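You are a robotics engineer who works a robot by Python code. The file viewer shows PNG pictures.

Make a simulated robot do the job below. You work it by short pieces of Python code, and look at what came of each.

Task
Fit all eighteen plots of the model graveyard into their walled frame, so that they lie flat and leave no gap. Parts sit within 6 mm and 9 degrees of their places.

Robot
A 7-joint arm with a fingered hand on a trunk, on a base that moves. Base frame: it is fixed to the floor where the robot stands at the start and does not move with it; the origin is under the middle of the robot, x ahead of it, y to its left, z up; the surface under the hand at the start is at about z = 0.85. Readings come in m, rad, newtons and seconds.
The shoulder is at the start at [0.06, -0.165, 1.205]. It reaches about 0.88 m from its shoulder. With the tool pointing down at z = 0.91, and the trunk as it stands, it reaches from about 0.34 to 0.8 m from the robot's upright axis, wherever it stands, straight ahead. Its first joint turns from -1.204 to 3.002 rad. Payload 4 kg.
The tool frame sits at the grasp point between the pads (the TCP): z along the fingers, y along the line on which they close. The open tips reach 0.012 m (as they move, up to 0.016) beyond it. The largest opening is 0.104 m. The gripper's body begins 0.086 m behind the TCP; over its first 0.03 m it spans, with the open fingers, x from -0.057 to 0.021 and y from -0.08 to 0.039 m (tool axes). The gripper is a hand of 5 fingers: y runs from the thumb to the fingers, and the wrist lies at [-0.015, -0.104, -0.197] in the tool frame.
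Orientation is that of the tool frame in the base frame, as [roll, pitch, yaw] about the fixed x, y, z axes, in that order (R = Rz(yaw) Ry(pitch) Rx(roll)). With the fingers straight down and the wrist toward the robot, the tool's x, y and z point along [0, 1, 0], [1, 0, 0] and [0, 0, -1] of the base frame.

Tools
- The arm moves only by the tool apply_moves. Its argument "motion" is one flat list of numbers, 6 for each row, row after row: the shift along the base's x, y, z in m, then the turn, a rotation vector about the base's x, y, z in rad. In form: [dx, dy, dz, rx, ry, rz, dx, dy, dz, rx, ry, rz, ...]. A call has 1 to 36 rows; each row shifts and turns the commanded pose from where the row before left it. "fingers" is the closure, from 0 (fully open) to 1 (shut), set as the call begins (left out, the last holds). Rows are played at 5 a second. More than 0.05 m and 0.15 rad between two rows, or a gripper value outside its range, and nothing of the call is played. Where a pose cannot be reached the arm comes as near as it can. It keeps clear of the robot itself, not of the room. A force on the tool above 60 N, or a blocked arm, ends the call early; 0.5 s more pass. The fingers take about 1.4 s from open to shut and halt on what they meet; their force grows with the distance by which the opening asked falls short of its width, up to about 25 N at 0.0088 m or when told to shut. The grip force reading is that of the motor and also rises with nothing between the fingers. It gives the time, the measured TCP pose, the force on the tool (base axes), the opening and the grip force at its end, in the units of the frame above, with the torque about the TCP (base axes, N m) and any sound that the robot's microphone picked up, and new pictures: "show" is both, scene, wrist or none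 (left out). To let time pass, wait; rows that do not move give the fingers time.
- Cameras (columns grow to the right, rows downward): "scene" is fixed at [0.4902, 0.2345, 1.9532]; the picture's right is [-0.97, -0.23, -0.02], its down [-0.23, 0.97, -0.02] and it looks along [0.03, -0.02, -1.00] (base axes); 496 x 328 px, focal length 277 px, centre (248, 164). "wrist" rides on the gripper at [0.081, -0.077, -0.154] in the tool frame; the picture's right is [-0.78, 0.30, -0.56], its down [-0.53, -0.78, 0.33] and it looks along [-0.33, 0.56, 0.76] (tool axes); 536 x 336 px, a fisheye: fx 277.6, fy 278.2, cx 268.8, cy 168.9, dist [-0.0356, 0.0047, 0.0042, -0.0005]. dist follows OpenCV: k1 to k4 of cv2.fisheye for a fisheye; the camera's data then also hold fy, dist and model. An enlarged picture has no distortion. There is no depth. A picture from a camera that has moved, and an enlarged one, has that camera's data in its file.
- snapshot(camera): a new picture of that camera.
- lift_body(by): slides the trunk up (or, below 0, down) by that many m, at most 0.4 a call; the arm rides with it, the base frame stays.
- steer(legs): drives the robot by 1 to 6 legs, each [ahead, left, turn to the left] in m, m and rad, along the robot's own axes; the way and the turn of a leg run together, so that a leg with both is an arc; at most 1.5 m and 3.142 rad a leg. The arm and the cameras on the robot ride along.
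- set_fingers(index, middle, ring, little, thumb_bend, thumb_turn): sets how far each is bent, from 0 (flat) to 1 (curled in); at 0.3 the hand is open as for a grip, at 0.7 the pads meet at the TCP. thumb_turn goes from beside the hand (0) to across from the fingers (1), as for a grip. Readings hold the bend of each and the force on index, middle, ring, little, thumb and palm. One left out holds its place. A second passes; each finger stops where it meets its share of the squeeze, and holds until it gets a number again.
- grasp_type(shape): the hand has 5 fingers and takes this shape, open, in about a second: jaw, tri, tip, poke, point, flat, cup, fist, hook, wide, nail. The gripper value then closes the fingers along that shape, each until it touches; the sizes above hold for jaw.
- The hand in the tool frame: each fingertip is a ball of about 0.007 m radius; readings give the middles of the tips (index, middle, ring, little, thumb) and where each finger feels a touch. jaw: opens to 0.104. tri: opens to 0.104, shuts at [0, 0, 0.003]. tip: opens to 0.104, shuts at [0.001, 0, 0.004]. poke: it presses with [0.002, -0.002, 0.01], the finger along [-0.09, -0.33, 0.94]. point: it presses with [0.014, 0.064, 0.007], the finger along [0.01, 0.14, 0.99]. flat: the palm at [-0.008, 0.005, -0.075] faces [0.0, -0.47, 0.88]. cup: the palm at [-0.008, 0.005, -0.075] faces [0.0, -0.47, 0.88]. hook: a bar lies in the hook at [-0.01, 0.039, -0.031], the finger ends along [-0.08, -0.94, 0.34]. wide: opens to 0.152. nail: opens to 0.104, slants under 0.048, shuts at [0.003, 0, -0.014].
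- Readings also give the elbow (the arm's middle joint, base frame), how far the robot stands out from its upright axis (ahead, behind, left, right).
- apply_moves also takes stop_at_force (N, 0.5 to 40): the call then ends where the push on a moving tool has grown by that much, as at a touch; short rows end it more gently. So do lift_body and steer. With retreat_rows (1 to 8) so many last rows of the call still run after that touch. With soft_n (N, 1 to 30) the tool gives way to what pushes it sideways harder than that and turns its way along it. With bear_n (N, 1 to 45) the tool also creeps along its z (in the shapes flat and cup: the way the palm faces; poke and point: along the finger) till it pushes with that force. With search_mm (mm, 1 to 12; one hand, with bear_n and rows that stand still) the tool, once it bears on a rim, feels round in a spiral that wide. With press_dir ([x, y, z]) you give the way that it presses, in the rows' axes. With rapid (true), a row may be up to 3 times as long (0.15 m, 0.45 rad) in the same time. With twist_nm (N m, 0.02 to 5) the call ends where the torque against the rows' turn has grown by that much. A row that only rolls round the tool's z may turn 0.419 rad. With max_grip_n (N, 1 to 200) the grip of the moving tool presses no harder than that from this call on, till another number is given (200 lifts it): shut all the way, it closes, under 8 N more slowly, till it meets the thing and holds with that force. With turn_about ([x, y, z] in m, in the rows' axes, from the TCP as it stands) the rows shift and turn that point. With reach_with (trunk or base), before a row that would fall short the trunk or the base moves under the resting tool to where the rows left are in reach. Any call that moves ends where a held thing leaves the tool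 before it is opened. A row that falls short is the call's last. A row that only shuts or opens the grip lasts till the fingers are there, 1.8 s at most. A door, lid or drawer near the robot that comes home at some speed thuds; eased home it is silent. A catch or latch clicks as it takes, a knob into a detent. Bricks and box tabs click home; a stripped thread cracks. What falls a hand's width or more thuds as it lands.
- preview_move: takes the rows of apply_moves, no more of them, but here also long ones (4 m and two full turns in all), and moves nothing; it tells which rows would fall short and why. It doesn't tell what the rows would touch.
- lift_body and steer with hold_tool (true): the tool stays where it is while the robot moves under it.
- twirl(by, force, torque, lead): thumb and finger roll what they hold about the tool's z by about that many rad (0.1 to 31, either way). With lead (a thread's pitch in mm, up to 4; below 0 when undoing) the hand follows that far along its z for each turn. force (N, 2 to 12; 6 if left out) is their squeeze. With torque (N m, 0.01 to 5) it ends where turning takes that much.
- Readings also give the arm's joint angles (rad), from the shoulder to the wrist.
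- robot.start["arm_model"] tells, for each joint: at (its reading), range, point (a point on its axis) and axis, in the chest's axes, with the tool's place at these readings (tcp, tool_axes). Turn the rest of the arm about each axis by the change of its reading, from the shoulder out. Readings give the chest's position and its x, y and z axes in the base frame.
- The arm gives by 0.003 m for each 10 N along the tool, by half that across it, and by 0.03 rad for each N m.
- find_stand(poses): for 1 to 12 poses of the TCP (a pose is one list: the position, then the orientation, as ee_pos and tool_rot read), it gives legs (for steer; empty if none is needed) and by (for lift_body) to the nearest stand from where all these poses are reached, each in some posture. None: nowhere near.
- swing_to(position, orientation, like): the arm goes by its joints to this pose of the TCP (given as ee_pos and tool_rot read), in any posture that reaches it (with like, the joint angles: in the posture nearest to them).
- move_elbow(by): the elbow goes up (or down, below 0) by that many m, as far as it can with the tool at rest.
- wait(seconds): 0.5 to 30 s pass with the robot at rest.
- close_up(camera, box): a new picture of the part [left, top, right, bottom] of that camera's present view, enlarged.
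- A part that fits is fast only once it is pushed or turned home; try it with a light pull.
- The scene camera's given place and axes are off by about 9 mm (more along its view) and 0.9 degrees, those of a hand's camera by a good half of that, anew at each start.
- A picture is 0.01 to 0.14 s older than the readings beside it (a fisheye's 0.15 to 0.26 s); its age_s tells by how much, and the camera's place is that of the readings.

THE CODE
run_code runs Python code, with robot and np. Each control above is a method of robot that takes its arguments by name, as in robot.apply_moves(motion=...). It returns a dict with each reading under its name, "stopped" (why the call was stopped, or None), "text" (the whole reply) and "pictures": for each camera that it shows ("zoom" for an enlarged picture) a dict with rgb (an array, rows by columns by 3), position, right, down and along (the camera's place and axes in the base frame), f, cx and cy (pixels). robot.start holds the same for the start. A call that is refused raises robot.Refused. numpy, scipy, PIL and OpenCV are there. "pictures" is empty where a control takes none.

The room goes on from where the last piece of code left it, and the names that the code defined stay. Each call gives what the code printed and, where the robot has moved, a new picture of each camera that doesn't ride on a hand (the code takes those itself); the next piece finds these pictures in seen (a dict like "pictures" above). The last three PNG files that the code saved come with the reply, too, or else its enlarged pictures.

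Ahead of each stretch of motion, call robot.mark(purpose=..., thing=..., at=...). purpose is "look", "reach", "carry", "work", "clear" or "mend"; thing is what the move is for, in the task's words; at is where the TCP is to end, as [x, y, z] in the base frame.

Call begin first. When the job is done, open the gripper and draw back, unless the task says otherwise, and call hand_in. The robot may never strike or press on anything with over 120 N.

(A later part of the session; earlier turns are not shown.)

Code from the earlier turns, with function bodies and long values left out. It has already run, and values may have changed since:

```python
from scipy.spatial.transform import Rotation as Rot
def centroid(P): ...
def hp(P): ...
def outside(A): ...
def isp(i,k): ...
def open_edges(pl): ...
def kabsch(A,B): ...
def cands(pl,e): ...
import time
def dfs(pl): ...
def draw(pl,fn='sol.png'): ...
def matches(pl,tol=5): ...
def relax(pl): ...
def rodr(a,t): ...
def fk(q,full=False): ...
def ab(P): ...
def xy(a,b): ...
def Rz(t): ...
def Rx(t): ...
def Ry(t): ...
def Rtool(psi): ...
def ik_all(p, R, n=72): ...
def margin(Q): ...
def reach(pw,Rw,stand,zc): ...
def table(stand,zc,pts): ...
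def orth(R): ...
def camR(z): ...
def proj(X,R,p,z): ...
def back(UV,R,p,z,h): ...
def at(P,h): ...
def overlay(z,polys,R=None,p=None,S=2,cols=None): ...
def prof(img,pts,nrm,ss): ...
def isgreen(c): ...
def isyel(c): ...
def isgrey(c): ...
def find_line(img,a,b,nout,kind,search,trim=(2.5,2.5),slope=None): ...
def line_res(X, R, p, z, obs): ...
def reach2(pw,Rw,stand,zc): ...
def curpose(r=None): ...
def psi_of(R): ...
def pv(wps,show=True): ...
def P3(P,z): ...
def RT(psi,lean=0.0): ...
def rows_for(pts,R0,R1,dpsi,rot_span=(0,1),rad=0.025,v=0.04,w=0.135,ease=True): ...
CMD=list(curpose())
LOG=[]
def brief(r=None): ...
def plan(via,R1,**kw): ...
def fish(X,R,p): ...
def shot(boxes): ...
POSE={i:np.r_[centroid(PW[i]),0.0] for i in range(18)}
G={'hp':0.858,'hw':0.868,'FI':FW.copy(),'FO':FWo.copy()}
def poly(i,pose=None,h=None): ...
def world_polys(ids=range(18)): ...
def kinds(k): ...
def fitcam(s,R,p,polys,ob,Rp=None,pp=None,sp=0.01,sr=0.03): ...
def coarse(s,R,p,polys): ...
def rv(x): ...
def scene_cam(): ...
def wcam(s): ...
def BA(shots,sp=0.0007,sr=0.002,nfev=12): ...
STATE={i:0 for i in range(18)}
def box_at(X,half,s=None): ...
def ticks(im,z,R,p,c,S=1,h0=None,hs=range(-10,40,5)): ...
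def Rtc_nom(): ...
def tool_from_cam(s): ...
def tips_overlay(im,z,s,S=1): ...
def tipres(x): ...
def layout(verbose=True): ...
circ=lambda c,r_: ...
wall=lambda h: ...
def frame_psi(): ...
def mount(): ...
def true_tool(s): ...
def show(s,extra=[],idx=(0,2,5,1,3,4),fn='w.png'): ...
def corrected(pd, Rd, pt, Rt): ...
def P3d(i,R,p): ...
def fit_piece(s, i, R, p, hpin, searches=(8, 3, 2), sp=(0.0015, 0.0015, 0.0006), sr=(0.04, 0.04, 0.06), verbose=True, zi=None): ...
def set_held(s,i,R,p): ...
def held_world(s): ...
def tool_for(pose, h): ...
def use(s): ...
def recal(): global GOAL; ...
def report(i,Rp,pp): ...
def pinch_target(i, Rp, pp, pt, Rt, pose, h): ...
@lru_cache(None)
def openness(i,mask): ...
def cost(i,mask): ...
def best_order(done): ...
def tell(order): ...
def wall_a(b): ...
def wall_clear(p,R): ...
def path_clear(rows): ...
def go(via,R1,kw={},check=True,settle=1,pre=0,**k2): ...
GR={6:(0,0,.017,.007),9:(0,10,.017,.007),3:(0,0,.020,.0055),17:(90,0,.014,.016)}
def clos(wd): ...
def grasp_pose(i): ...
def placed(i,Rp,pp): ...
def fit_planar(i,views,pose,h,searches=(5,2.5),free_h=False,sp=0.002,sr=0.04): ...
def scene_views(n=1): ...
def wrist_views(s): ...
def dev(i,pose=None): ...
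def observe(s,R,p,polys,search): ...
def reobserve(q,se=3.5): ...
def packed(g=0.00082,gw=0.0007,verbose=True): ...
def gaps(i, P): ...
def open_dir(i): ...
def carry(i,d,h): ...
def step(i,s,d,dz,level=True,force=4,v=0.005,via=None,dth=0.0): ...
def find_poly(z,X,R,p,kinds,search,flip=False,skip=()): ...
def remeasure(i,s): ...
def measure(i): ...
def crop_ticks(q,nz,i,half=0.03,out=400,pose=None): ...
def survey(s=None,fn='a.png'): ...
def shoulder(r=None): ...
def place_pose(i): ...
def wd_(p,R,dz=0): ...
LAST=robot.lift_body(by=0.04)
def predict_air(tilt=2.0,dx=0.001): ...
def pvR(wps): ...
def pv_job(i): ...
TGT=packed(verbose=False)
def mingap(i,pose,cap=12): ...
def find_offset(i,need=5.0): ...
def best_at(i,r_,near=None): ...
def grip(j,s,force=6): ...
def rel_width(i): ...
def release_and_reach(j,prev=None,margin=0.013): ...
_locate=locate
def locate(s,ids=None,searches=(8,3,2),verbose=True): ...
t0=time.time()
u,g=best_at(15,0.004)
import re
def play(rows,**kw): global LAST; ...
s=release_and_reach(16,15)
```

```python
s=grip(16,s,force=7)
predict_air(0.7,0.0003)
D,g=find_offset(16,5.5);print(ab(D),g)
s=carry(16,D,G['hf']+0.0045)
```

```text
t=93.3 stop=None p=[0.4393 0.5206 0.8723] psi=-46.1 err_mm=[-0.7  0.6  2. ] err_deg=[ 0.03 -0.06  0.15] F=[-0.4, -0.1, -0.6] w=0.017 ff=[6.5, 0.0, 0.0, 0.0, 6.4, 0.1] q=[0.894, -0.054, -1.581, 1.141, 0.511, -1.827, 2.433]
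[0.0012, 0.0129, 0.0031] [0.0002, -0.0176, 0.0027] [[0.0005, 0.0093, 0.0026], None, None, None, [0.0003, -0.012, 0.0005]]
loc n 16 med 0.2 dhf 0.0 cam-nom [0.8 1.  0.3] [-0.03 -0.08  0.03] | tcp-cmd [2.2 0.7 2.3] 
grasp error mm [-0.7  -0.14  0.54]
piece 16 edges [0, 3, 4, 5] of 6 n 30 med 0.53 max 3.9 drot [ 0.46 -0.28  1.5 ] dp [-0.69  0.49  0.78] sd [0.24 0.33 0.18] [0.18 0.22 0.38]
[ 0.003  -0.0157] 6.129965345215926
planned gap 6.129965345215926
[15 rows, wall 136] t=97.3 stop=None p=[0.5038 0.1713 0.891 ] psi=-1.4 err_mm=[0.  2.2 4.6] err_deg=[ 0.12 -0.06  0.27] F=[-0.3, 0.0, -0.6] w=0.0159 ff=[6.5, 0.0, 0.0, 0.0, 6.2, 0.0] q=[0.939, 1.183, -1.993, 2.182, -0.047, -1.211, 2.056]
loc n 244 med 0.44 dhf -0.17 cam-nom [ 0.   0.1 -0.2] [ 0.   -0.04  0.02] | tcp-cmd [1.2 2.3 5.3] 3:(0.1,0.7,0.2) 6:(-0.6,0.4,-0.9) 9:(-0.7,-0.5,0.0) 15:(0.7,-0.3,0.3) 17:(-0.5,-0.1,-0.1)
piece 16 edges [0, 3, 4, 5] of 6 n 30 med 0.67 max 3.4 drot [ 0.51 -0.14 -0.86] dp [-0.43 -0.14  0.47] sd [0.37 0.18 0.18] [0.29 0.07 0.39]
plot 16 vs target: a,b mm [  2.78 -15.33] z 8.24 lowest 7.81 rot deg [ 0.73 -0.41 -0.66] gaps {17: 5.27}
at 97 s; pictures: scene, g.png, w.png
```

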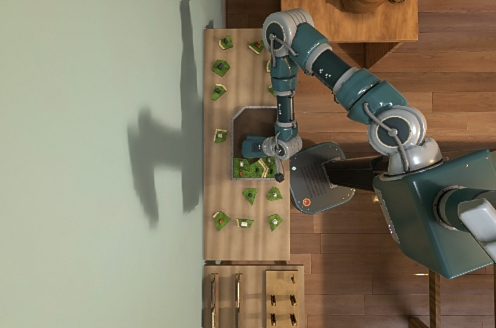

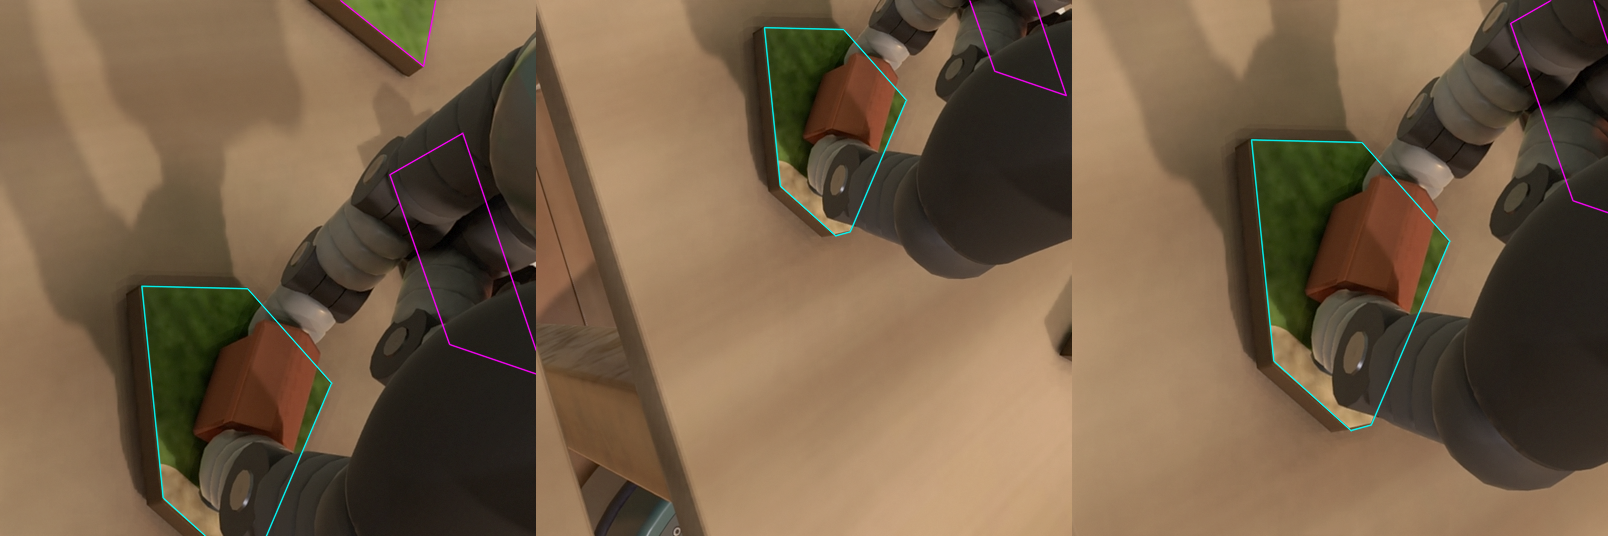

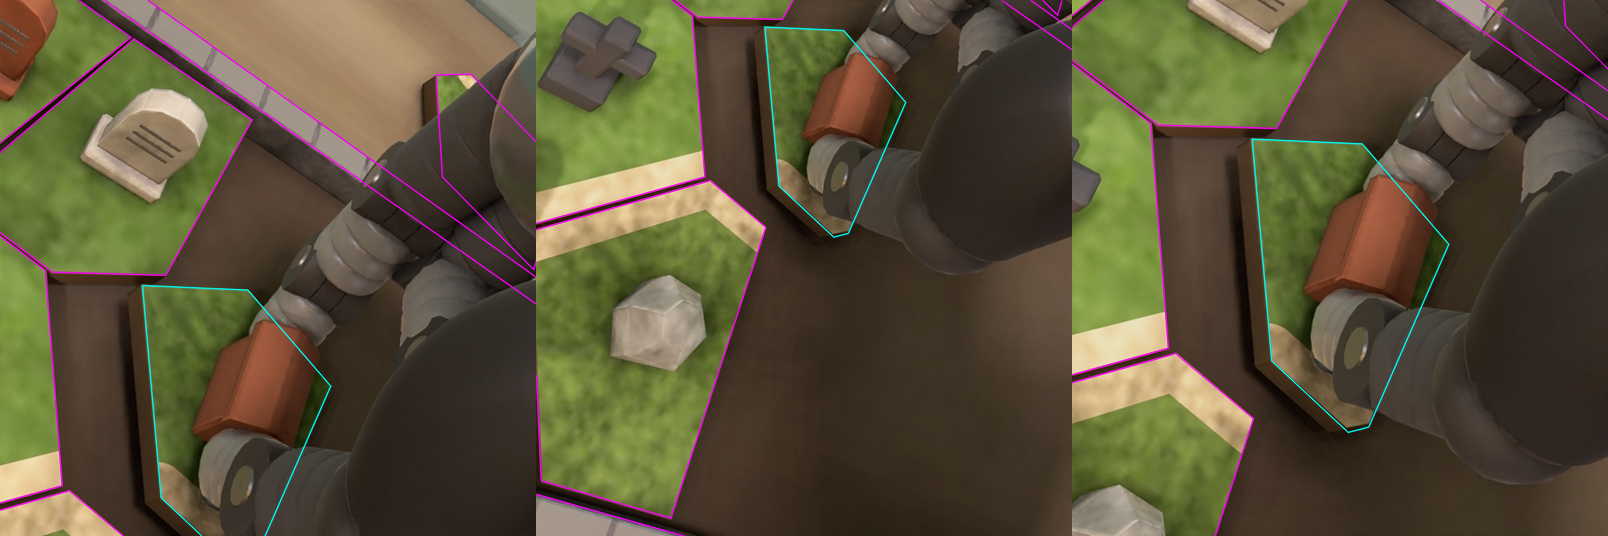

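```python
def isyel(c):
    return (c[...,1]/(c[...,0]+1)>0.73)&(c[...,1]/(c[...,0]+1)<1.0)&(c[...,2]/(c[...,1]+1)<0.83)&(c.sum(-1)>165)
s=remeasure(16,s)
u,g=best_at(16,0.005);print(ab(u),g)
s=step(16,s,u,0.0018)
```

```text
loc n 256 med 0.46 dhf -0.14 cam-nom [-0.1  0.1 -0.2] [ 0.01 -0.05  0.01] | tcp-cmd [1.2 2.3 5.2] 3:(0.1,0.8,0.2) 6:(-0.7,0.4,-0.9) 9:(-0.7,-0.4,0.0) 15:(0.7,-0.3,0.2) 17:(-0.6,-0.1,-0.1)
piece 16 edges [0, 1, 2, 3, 4, 5] of 6 n 42 med 0.73 max 4.9 drot [-0.9  -0.37 -0.37] dp [ 0.86 -0.17 -1.33] sd [0.17 0.19 0.13] [0.13 0.07 0.24]
plot 16 vs target: a,b mm [  3.57 -15.86] z 6.88 lowest 6.53 rot deg [-0.16 -0.8  -1.03] gaps {17: 4.68}
[ 0.0007 -0.005 ] 2.1224351868364133
[6 rows, wall 146] t=98.6 stop=None p=[0.4985 0.181  0.8843] psi=-0.5 err_mm=[-0.2  2.   3. ] err_deg=[-0.06 -0.23  0.15] F=[0.3, -0.5, 0.1] w=0.0159 ff=[6.5, 0.0, 0.1, 0.0, 6.1, 0.1] q=[0.963, 1.141, -2.03, 2.166, -0.038, -1.213, 2.068]
mean F [-0.22, 0.19, 0.01]
loc n 254 med 0.4 dhf -0.26 cam-nom [ 0.3 -0.8 -0.1] [-0.01 -0.01 -0.07] | tcp-cmd [0.8 2.2 3.2] 3:(0.1,0.7,0.2) 6:(-0.6,0.4,-1.1) 9:(-0.7,-0.4,0.0) 15:(0.7,-0.4,0.2) 17:(-0.6,-0.2,-0.1)
piece 16 edges [0, 1, 2, 3, 4, 5] of 6 n 42 med 0.78 max 5.5 drot [-0.01  0.16 -0.12] dp [-0.17  0.17  0.4 ] sd [0.18 0.18 0.14] [0.13 0.07 0.26]
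plot 16 vs target: a,b mm [ 0.1  -4.88] z 0.11 lowest -0.02 rot deg [-0.22  0.1  -0.1 ] gaps {3: 5.51, 15: 1.54, 17: 2.53}
at 99 s; pictures: scene, w.png
```

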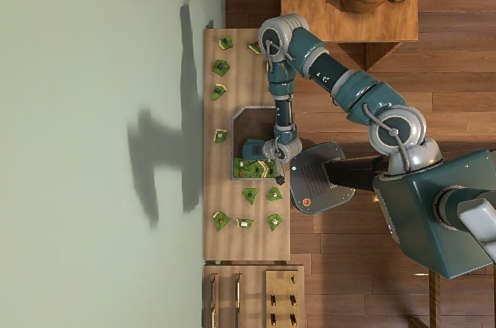

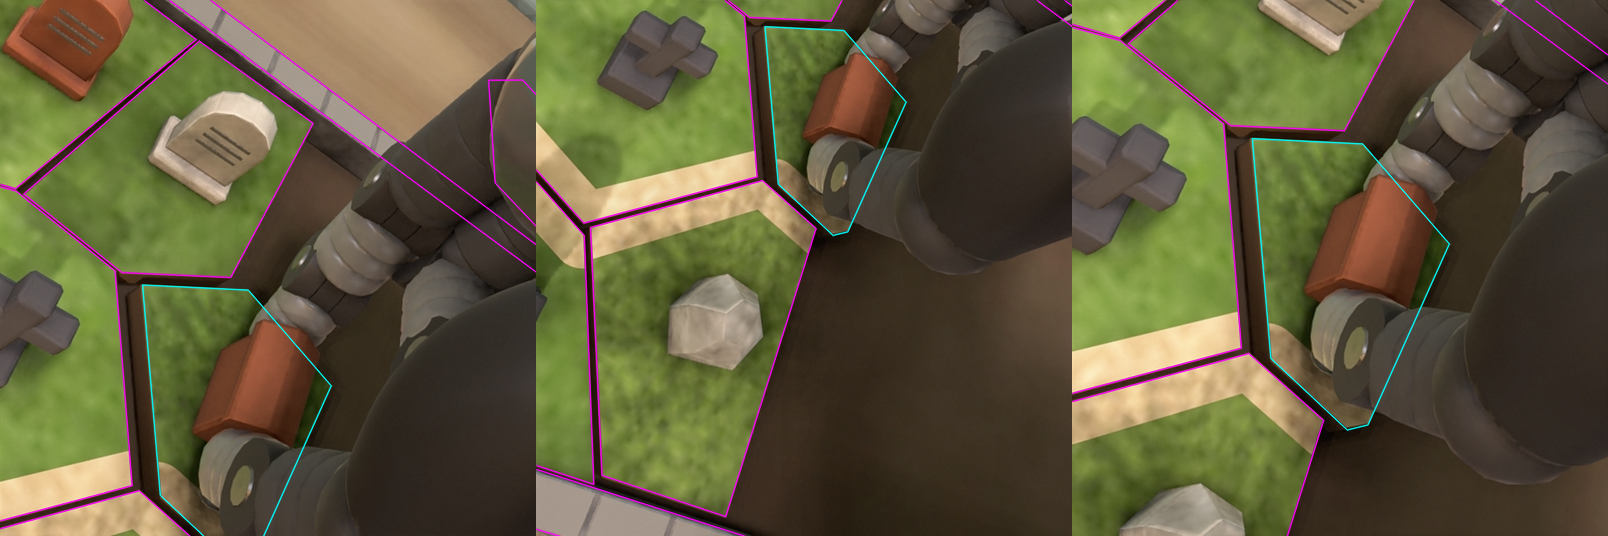

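```python
s=step(16,s,xy(-0.0001,0.0007),-0.0008,level=False,v=0.003,via=np.r_[xy(0,-0.001),0.001])
```

```text
[6 rows, wall 148] t=100.0 stop=None p=[0.4968 0.1851 0.8823] psi=-0.5 err_mm=[-0.4  0.7  1.9] err_deg=[-0.05 -0.28  0.05] F=[1.1, 0.1, -0.1] w=0.0158 ff=[6.8, 0.0, 0.1, 0.0, 6.3, 0.0] q=[0.96, 1.126, -2.023, 2.162, -0.033, -1.225, 2.07]
mean F [0.24, -0.32, 0.45]
loc n 234 med 0.46 dhf -0.22 cam-nom [-0.1  0.8  0.6] [ 0.05 -0.12 -0.03] | tcp-cmd [1.3 1.8 3.5] 3:(0.1,0.6,0.2) 6:(-0.7,0.4,-1.0) 9:(-0.7,-0.5,0.0) 15:(0.6,-0.4,0.2) 17:(-0.2,0.2,-0.7)
piece 16 edges [0, 1, 2, 3, 4, 5] of 6 n 36 med 0.75 max 4.6 drot [-0.08 -1.29 -0.56] dp [ 0.43 -0.22 -1.01] sd [0.27 0.17 0.13] [0.09 0.11 0.19]
plot 16 vs target: a,b mm [ 0.88 -0.16] z -1.49 lowest -2.03 rot deg [-0.27 -1.24 -0.71] gaps {3: 1.5, 15: 0.96, 17: 0.07}
at 100 s; pictures: scene, w.png
```

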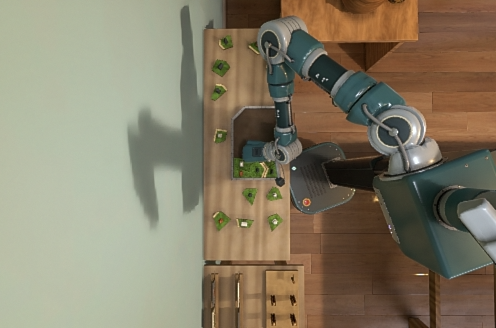

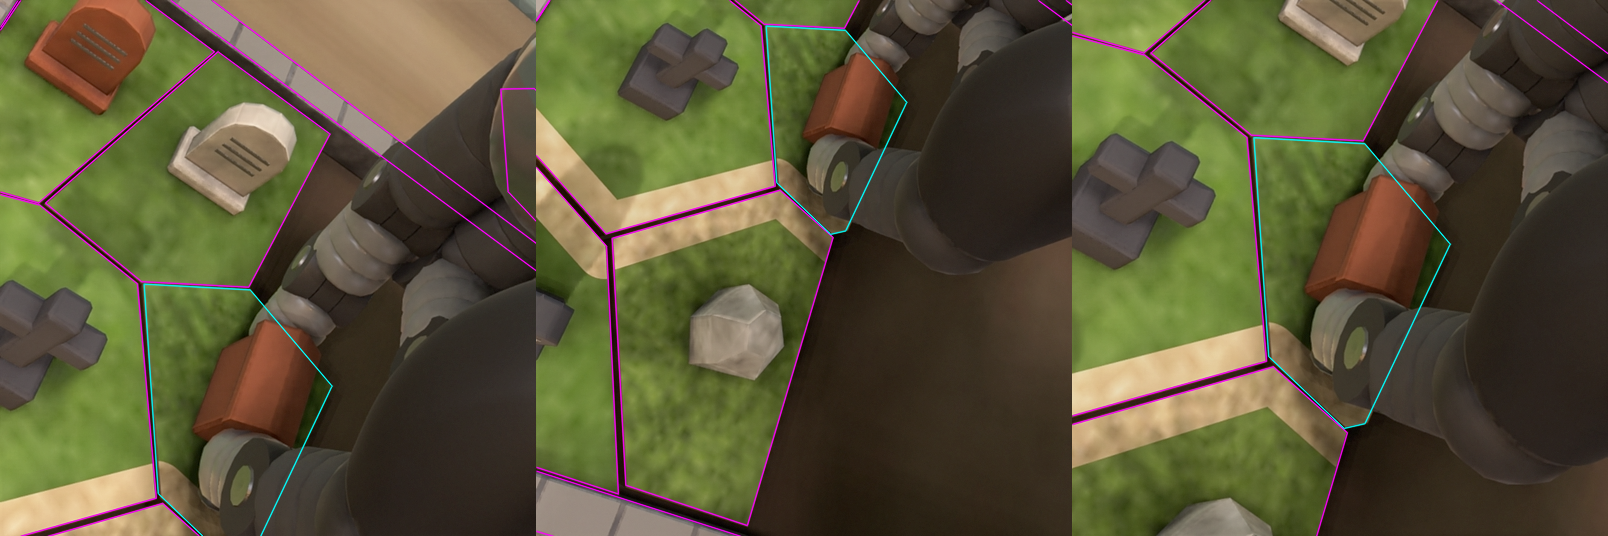

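```python
placed(16,s['Rp'],s['pp'])
GR[2]=(0,15,.0105,.0225);print(wall_clear(*grasp_pose(2)),pv_job(2))
BIAS=np.array([0.0012,0.0018,0.0028])
s=release_and_reach(2,16,margin=0.011);show(s,idx=(6,3,4));survey()
```

```text
0.019345184265468274 6 rows: every row is in reach
released at 0.032
[16 rows, wall 21] t=105.4 stop=None p=[ 0.7005 -0.1338  0.8755] psi=56.6 err_mm=[0.3 1.  3.2] err_deg=[0.05 0.22 0.21] F=[0.3, -0.1, -0.1] w=0.0321 ff=[0.0, 0.1, 0.0, 0.0, 0.0, 0.0] q=[0.251, 1.447, -1.216, 1.051, 0.094, 0.599, 0.778]
loc n 86 med 0.44 dhf 0.0 cam-nom [-0.5 -0.9 -0.4] [ 0.07 -0.14  0.12] | tcp-cmd [-0.2  1.1  3.7] 3:(0.1,0.6,0.2) 6:(-0.7,0.4,-1.0) 9:(-0.7,-0.5,0.0) 15:(0.6,-0.4,0.2) 17:(-0.2,0.2,-0.7)
grasp error in tool axes mm [ 0.3  -1.16 -3.06]
survey vs target 3:(0.3,1.0,0.2) 6:(-0.4,1.1,-1.0) 9:(-1.0,-0.8,-0.4) 15:(0.8,-0.4,0.2) 16:(0.7,0.3,-0.1) 17:(0.9,-0.0,-0.3)
at 105 s; pictures: scene, w.png, a.png
```

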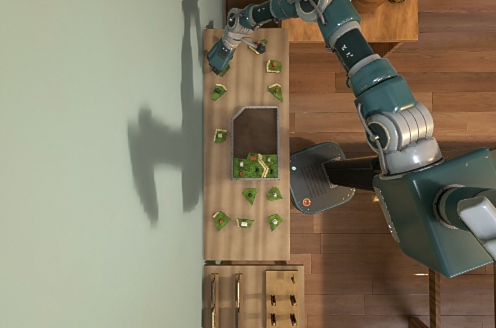

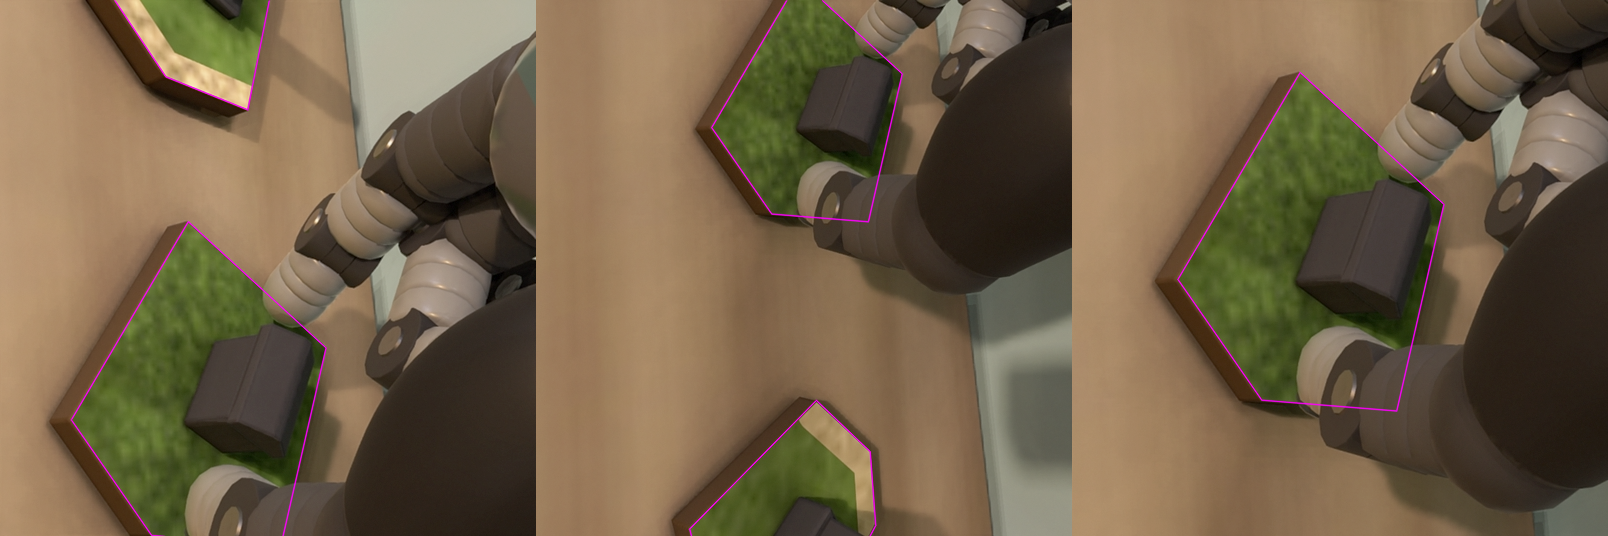

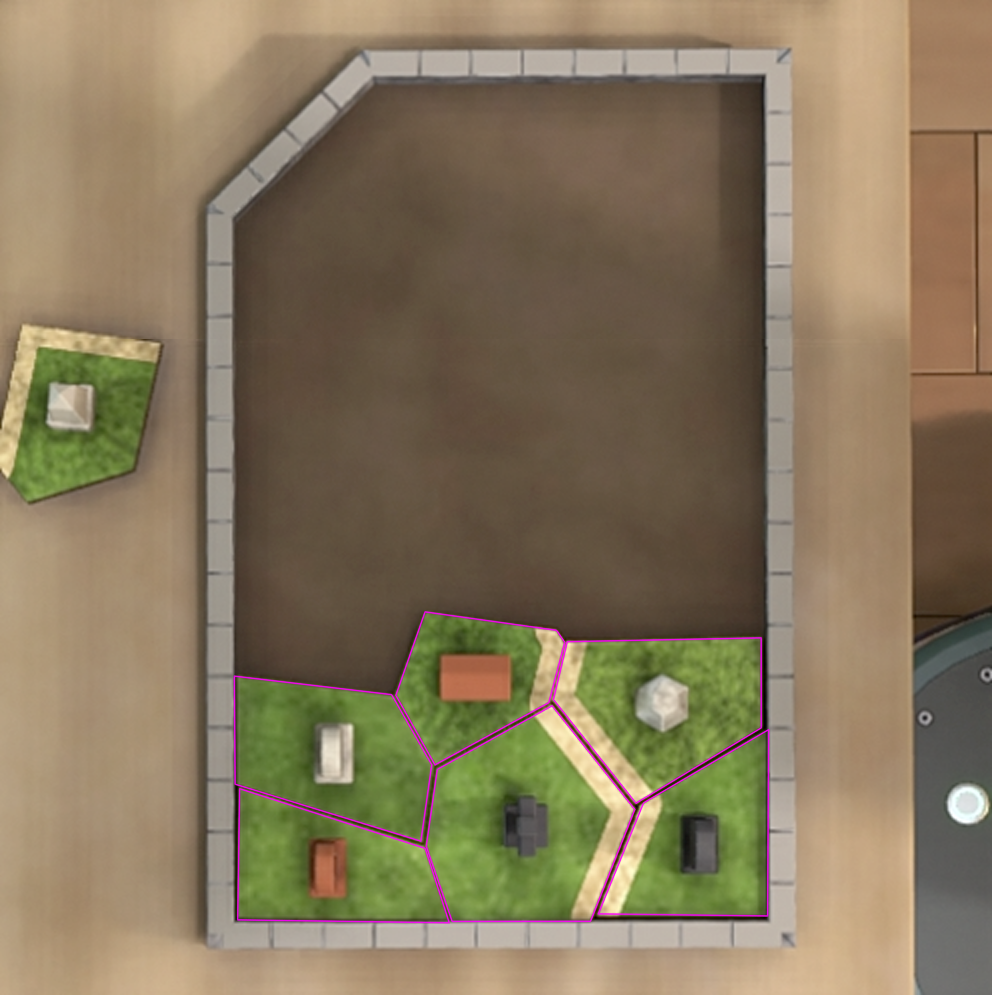

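```python
s['use']=True
s=grip(2,s,force=7)
predict_air(0.7,0.0003)
D,g=find_offset(2,5.0);print(ab(D),g)
s=carry(2,D,G['hf']+0.005)
```

```text
t=108.3 stop=None p=[ 0.7019 -0.1329  0.8737] psi=56.3 err_mm=[0.3 1.2 4.3] err_deg=[ 0.08  0.27 -0.02] F=[0.2, 0.6, 0.1] w=0.0164 ff=[6.1, 0.1, 0.0, 0.1, 6.0, 0.0] q=[0.166, 1.431, -1.103, 1.038, 0.042, 0.602, 0.808]
[0.0005, 0.0126, 0.0041] [0.0, -0.0168, 0.0041] [[0.0002, 0.0076, 0.004], None, None, None, [0.0, -0.0122, 0.0009]]
loc n 48 med 0.35 dhf 0.0 cam-nom [ 0.5 -0.3 -0.8] [ 0.11 -0.12 -0.04] | tcp-cmd [0.6 0.8 3.6] 
grasp error mm [-0.82  0.01  0.3 ]
piece 2 edges [0, 1, 2, 3, 4] of 5 n 34 med 0.25 max 1.8 drot [-0.69 -0.07  0.24] dp [-0.35 -0.43  1.11] sd [0.07 0.07 0.06] [0.1  0.03 0.12]
[-0.0073 -0.0312] 5.121886280595275
planned gap 5.121886280595275
[14 rows, wall 19] t=113.1 stop=None p=[0.5495 0.1389 0.8894] psi=0.2 err_mm=[-0.7  0.5  3.1] err_deg=[0.31 0.14 0.19] F=[-0.1, -0.3, 0.1] w=0.0164 ff=[6.1, 0.0, 0.0, 0.1, 5.9, 0.0] q=[0.862, 1.171, -1.826, 2.091, 0.066, -1.314, 1.77]
loc n 186 med 0.42 dhf -0.19 cam-nom [-0.5 -0.6  0.4] [ 0.01 -0.02  0.06] | tcp-cmd [-0.4  2.1  4. ] 3:(0.3,0.4,0.1) 6:(-0.5,0.3,-0.9) 9:(-0.5,-0.5,0.0) 15:(0.8,-0.6,0.3) 16:(0.5,0.3,-0.5) 17:(0.0,0.1,-0.6)
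piece 2 edges [0, 1, 2, 3, 4] of 5 n 34 med 0.36 max 3.6 drot [-0.16 -0.23 -0.07] dp [ 0.4  -0.2  -0.33] sd [0.06 0.08 0.07] [0.08 0.07 0.12]
plot 2 vs target: a,b mm [ -8.43 -30.72] z 5.88 lowest 5.77 rot deg [ 0.14 -0.14  0.18] gaps {16: 4.67}
at 113 s; pictures: scene, g.png, w.png
```

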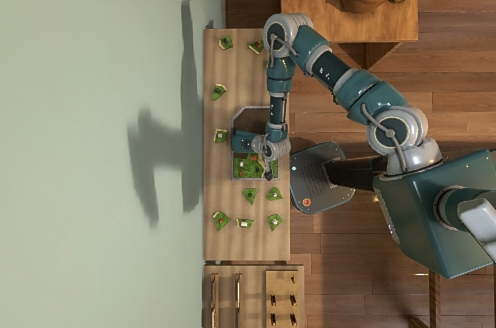

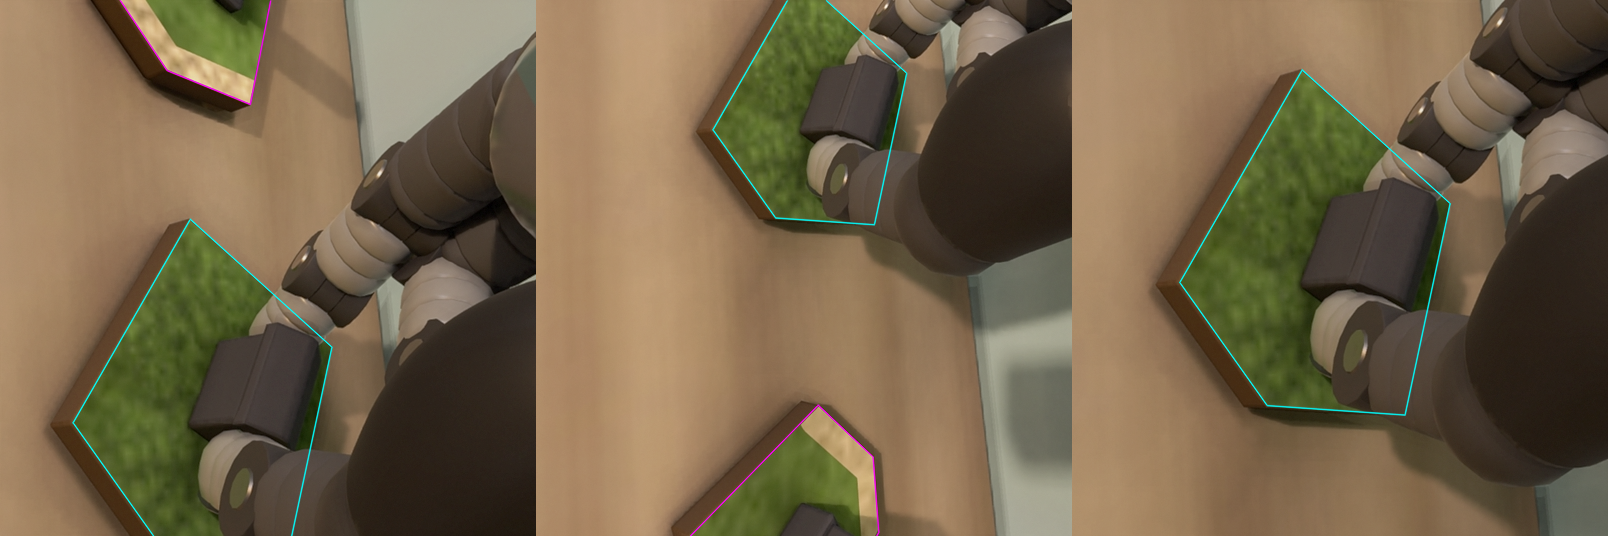

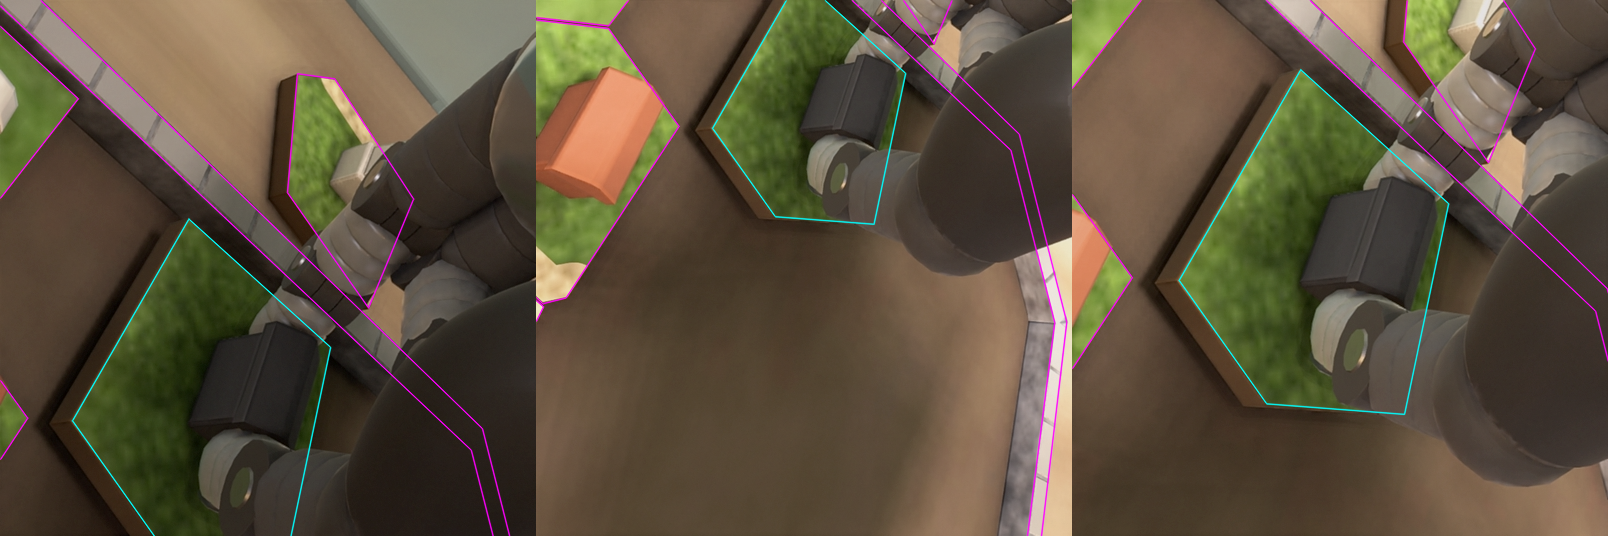

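```python
u,g=best_at(2,0.006);u2,g2=best_at(2,0.02);print(ab(u),g,ab(u2),g2)
s=step(2,s,u,0.002,via=np.r_[u2-u,0.001],v=0.007)
```

```text
[-0.0011 -0.0059] 1.7044843209144123 [-0.0035 -0.0197] 4.1003374041460035
[8 rows, wall 100] t=115.0 stop=None p=[0.5529 0.164  0.884 ] psi=0.1 err_mm=[ 1.2 -0.3  1.6] err_deg=[-0.06 -0.05  0.3 ] F=[-0.1, 0.8, 0.5] w=0.0166 ff=[6.7, 0.1, 0.1, 0.1, 6.7, 0.0] q=[0.897, 1.087, -1.838, 2.053, 0.108, -1.358, 1.768]
mean F [0.03, -0.17, -0.32]
loc n 190 med 0.44 dhf -0.07 cam-nom [-0.1  0.2 -0.2] [-0.04 -0.02  0.03] | tcp-cmd [1.2 1.8 2.7] 3:(0.3,0.5,0.2) 6:(-0.6,0.4,-0.9) 9:(-0.5,-0.5,0.1) 15:(0.8,-0.5,0.1) 16:(0.5,0.3,-0.4) 17:(-0.0,0.2,-0.7)
piece 2 edges [0, 1, 2, 3, 4] of 5 n 34 med 0.36 max 2.9 drot [-0.6   1.14  0.96] dp [ 0.28 -0.2   0.22] sd [0.06 0.09 0.07] [0.08 0.08 0.13]
plot 2 vs target: a,b mm [ 0.44 -7.04] z 0.89 lowest 0.03 rot deg [-0.96  0.95  1.09] gaps {'w3': -0.01, 16: 3.14}
at 115 s; pictures: scene, w.png
```

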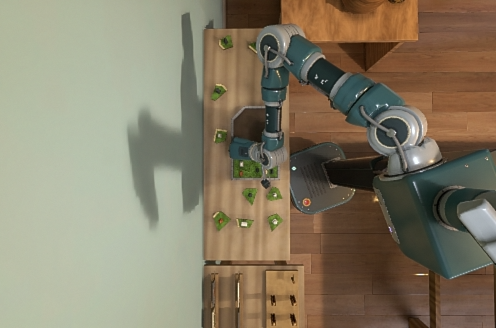

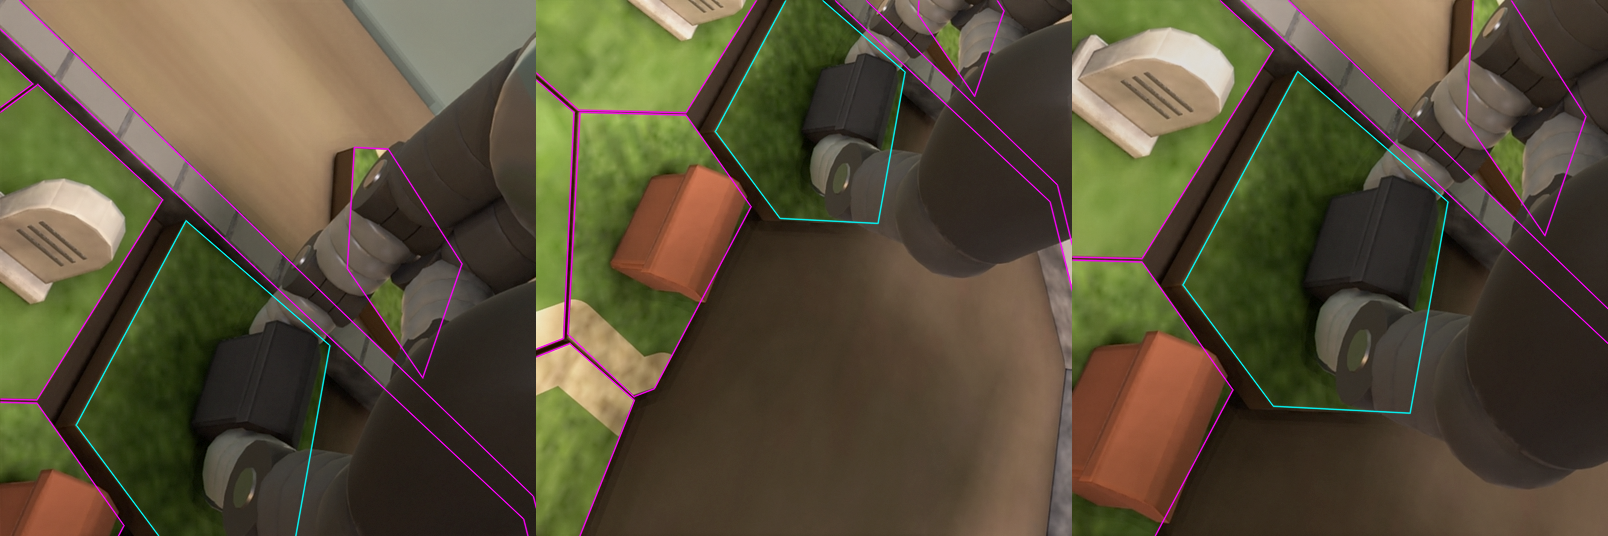

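```python
s=step(2,s,xy(-0.0001,0.0006),-0.0003,level=False,v=0.004,via=np.r_[xy(-0.0004,-0.002),0.001])
```

```text
[6 rows, wall 100] t=116.3 stop=None p=[0.5491 0.1723 0.8843] psi=-1.1 err_mm=[-0.2  0.9  3.1] err_deg=[-0.04  0.12  0.2 ] F=[-0.3, -0.1, -0.1] w=0.0166 ff=[6.7, 0.1, 0.0, 0.0, 6.6, 0.0] q=[0.892, 1.063, -1.826, 2.046, 0.126, -1.386, 1.78]
mean F [0.34, -0.46, 0.69]
loc n 180 med 0.39 dhf 0.18 cam-nom [0.1 0.  0.4] [ 0.1  -0.04  0.11] | tcp-cmd [1.1 1.  2.9] 3:(0.1,0.5,0.2) 6:(-0.7,0.3,-0.9) 9:(-0.7,-0.4,0.1) 15:(0.4,-0.4,0.1) 16:(0.1,0.6,0.2) 17:(-0.2,0.1,-0.6)
piece 2 edges [0, 1, 2, 3, 4] of 5 n 34 med 0.51 max 3.8 drot [ 0.3  -0.23 -0.48] dp [-0.1   0.2   0.29] sd [0.06 0.09 0.09] [0.09 0.08 0.13]
plot 2 vs target: a,b mm [-0.57  0.01] z 0.24 lowest -0.34 rot deg [-0.47  0.87 -0.57] gaps {'w3': 1.55, 16: 0.41, 17: 0.79}
at 116 s; pictures: scene, w.png
```

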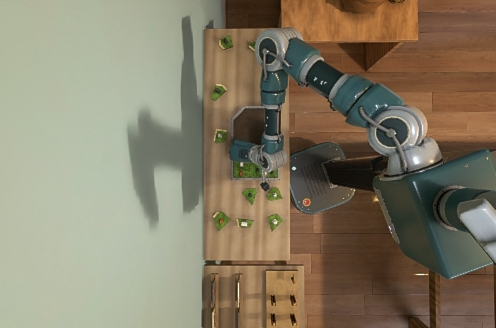

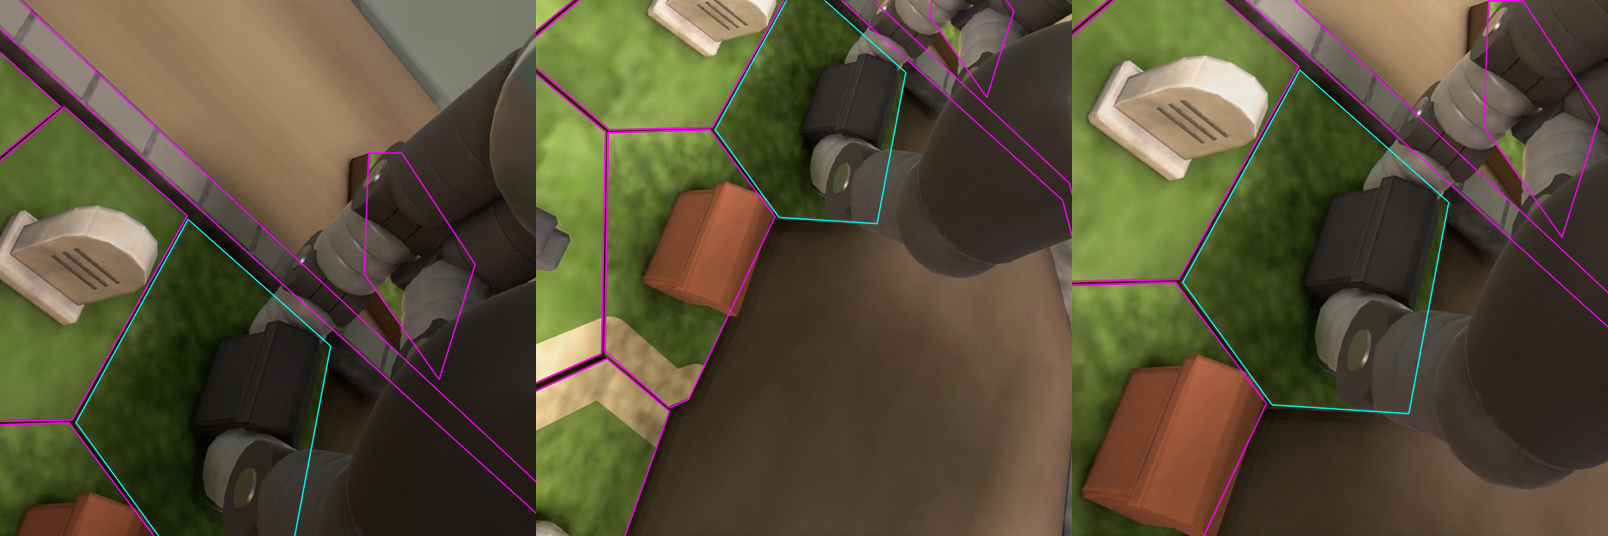

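```python
placed(2,s['Rp'],s['pp'])
print(pv_job(1))
BIAS=np.array([0.0008,0.0014,0.003])
s=release_and_reach(1,2);show(s,idx=(6,3,4));survey()
```

```text
6 rows: every row is in reach
released at 0.0312
[17 rows, wall 100] t=122.6 stop=None p=[ 0.5775 -0.2509  0.8848] psi=54.5 err_mm=[ 1.3 -0.5  3.2] err_deg=[ 0.22 -0.15  0.2 ] F=[1.0, -0.6, 0.5] w=0.0312 ff=[0.0, 0.0, 0.1, 0.0, 0.0, 0.0] q=[0.899, 1.463, -2.498, 0.85, 0.656, 1.112, 0.613]
loc n 124 med 0.82 dhf 0.0 cam-nom [-0.9 -1.2 -1.1] [ 0.04 -0.12 -0.04] | tcp-cmd [ 1.4 -0.   2.9] 3:(0.1,0.5,0.2) 6:(-0.7,0.3,-0.9) 9:(-0.7,-0.4,0.1) 15:(0.4,-0.4,0.1) 16:(0.1,0.6,0.2) 17:(-0.2,0.1,-0.6)
grasp error in tool axes mm [-1.11 -1.06  0.14]
survey vs target 2:(-0.4,0.1,-0.3) 3:(0.3,1.0,0.3) 6:(-0.4,1.1,-1.0) 9:(-1.0,-0.7,-0.4) 15:(0.6,-0.4,0.2) 16:(0.3,0.6,0.1) 17:(0.9,0.2,0.2)
at 123 s; pictures: scene, w.png, a.png
```

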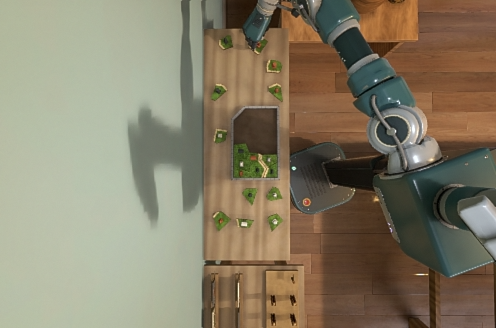

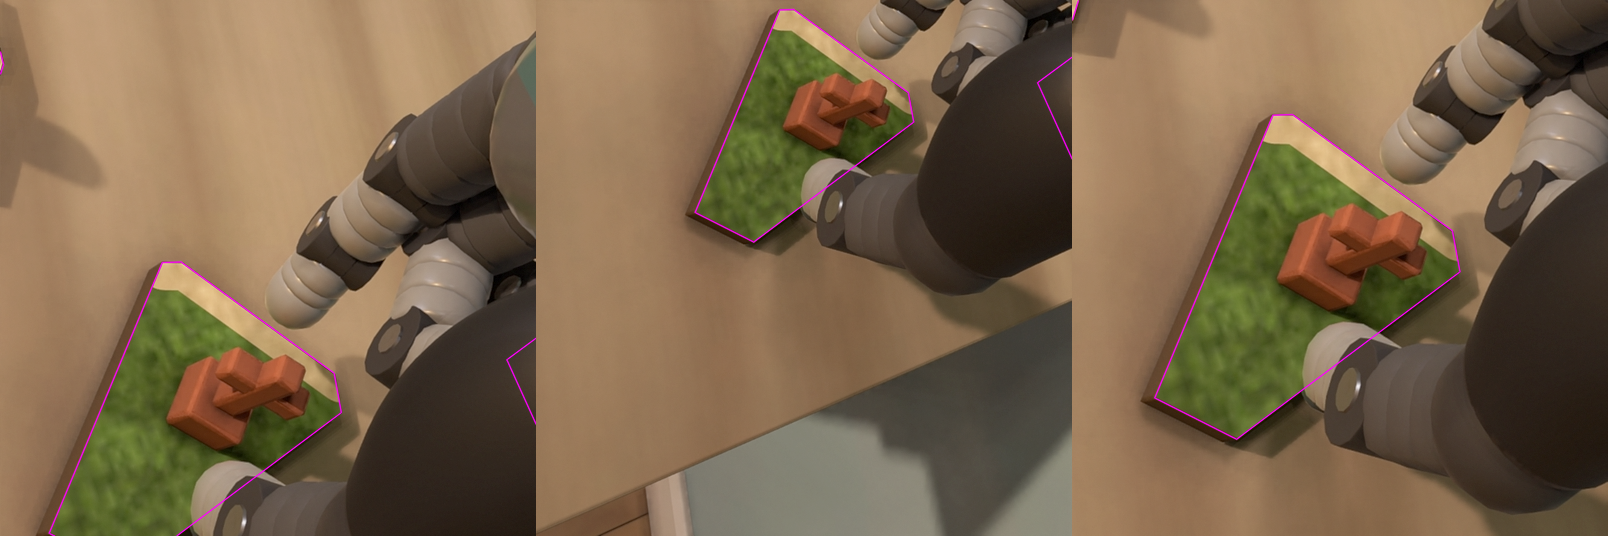

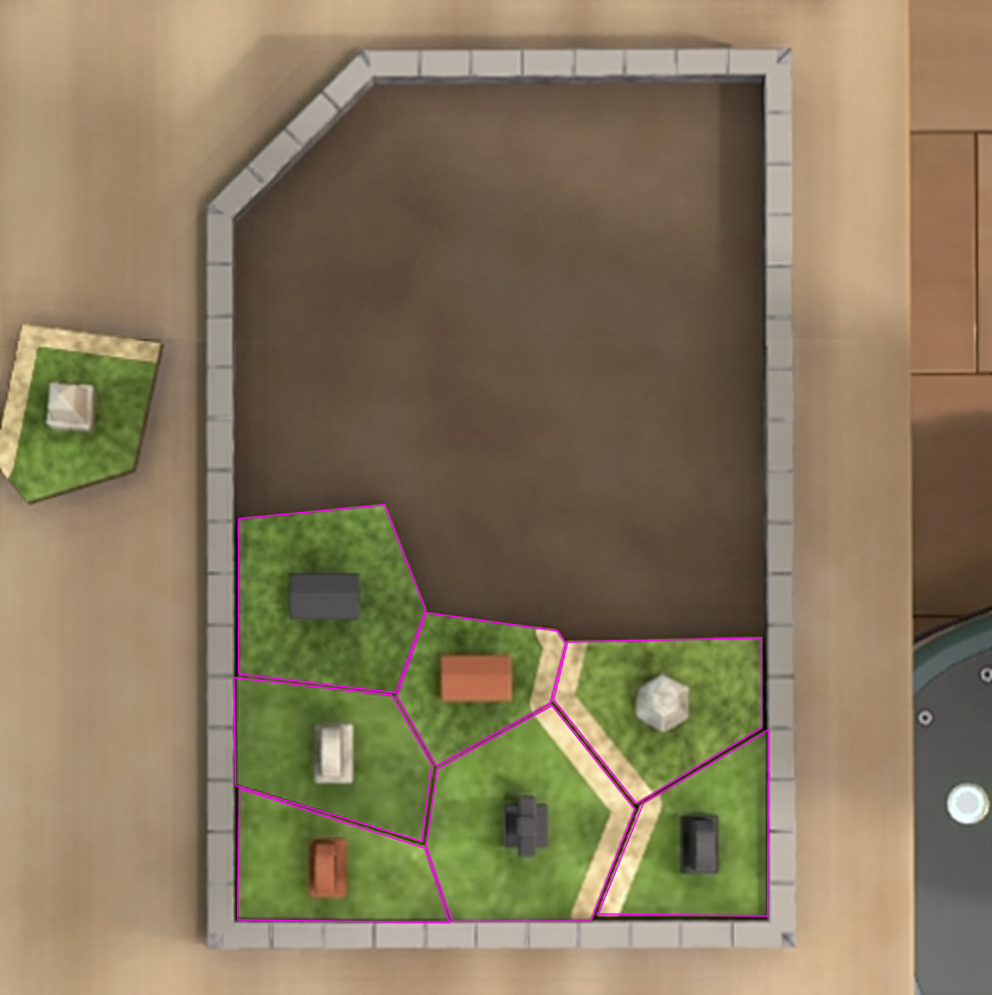

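```python
s['use']=True
old=centroid(G['FI']);recal();TGT=packed(verbose=False);sh=centroid(G['FI'])-old;print(sh)
for k in range(18):
    if STATE[k]==1: POSE[k][:2]+=sh
locate(s,[k for k in range(18) if STATE[k]==0])
s=grip(1,s,force=7)
predict_air(1.5,0.0006)
D,g=find_offset(1,6.0);print(ab(D),g)
s=carry(1,D,G['hf']+0.005)
```

```text
it 3 med 0.3531999478061784 rms 0.6180896374912696
x  [  0.1735  13.8742  -2.9356   5.744   -1.0943  -9.6797  -2.8382  11.0582   5.1653  -0.0218   2.3819  -9.5284 859.3205 874.2291]
sd [0.9526 1.1588 1.155  1.3176 1.1562 1.4081 0.9652 0.7492 1.0514 0.3819 0.3931 0.7453 0.7989 0.8024]
[[ 0.93  0.47 -1.2   0.04  0.19  0.53]
 [-0.26  0.21 -0.05  1.41  0.4   0.72]
 [ 0.19  0.4  -0.36 -0.68  0.42  0.74]
 [-0.38  1.18  1.09  0.77  0.18 -0.34]
 [ 0.91  0.71 -0.37 -0.86 -0.8  -1.14]
 [-1.13  0.29  0.27  0.38  1.    1.22]
 [-0.19  0.52 -1.44 -0.03  0.31 -0.46]
 [ 0.21 -0.13 -0.03 -0.45 -0.33 -0.42]
 [ 0.43 -0.34  2.09 -0.12 -0.48  0.24]
 [ 1.26 -0.81 -0.61 -0.38 -0.88 -1.03]]
gaps mm [1.0128 1.2152] rms 0.06390193936301836 max 0.21747508051628545
[0.0001 0.0002]
loc n 126 med 0.26 dhf 0.0 cam-nom [-0.4 -0.9 -1. ] [ 0.07 -0.04 -0.03] | tcp-cmd [1.8 0.4 2.8] 
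t=125.0 stop=None p=[ 0.5767 -0.2493  0.8846] psi=54.5 err_mm=[ 1.3 -0.2  2.5] err_deg=[ 0.33 -0.2   0.14] F=[-0.6, 0.5, -0.1] w=0.0041 ff=[4.9, 0.1, 0.1, 0.0, 4.9, 0.1] q=[0.908, 1.468, -2.494, 0.86, 0.648, 1.103, 0.613]
[0.0005, 0.0062, 0.004] [0.0001, -0.0106, 0.0029] [[0.0015, 0.0013, 0.0041], None, None, None, [0.0001, -0.005, 0.002]]
loc n 90 med 0.28 dhf 0.0 cam-nom [-1.1  0.6  1.9] [-0.03 -0.11  0.08] | tcp-cmd [1.4 1.6 3.9] 
grasp error mm [ 0.76  0.94 -1.12]
piece 1 edges [0, 1, 2, 3, 5] of 6 n 34 med 0.24 max 2.3 drot [0.05 0.1  1.2 ] dp [ 0.05 -0.38 -0.1 ] sd [0.14 0.14 0.07] [0.07 0.05 0.14]
[ 0.0058 -0.0105] 6.833688836377194
planned gap 6.833688836377194
[16 rows, wall 160] t=129.2 stop=None p=[0.4595 0.1328 0.9027] psi=-1.2 err_mm=[-0.5  0.6  2.4] err_deg=[ 0.09 -0.15 -0.02] F=[0.1, 0.1, -0.8] w=0.003 ff=[6.0, 0.1, 0.0, 0.0, 6.0, 0.1] q=[1.004, 1.251, -2.225, 2.302, -0.223, -1.283, 2.18]
loc n 316 med 0.43 dhf -0.14 cam-nom [0.9 1.1 1.5] [-0.   -0.02 -0.02] | tcp-cmd [2.  1.7 3.9] 2:(-0.6,0.1,-0.3) 3:(0.2,0.6,0.2) 6:(-0.3,0.4,-0.8) 9:(-0.6,-0.5,-0.1) 15:(0.6,-0.3,0.3) 16:(0.2,0.6,0.1) 17:(0.1,0.2,-0.6)
piece 1 edges [0, 1, 2, 3, 4, 5] of 6 n 34 med 0.6 max 3.2 drot [-0.56  2.37  5.62] dp [ 0.65 -0.04  1.07] sd [0.13 0.13 0.07] [0.06 0.08 0.15]
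plot 1 vs target: a,b mm [  6.77 -10.68] z 6.95 lowest 5.9 rot deg [-0.49  2.19  5.63] gaps {16: 5.07}
at 129 s; pictures: scene, g.png, w.png
```

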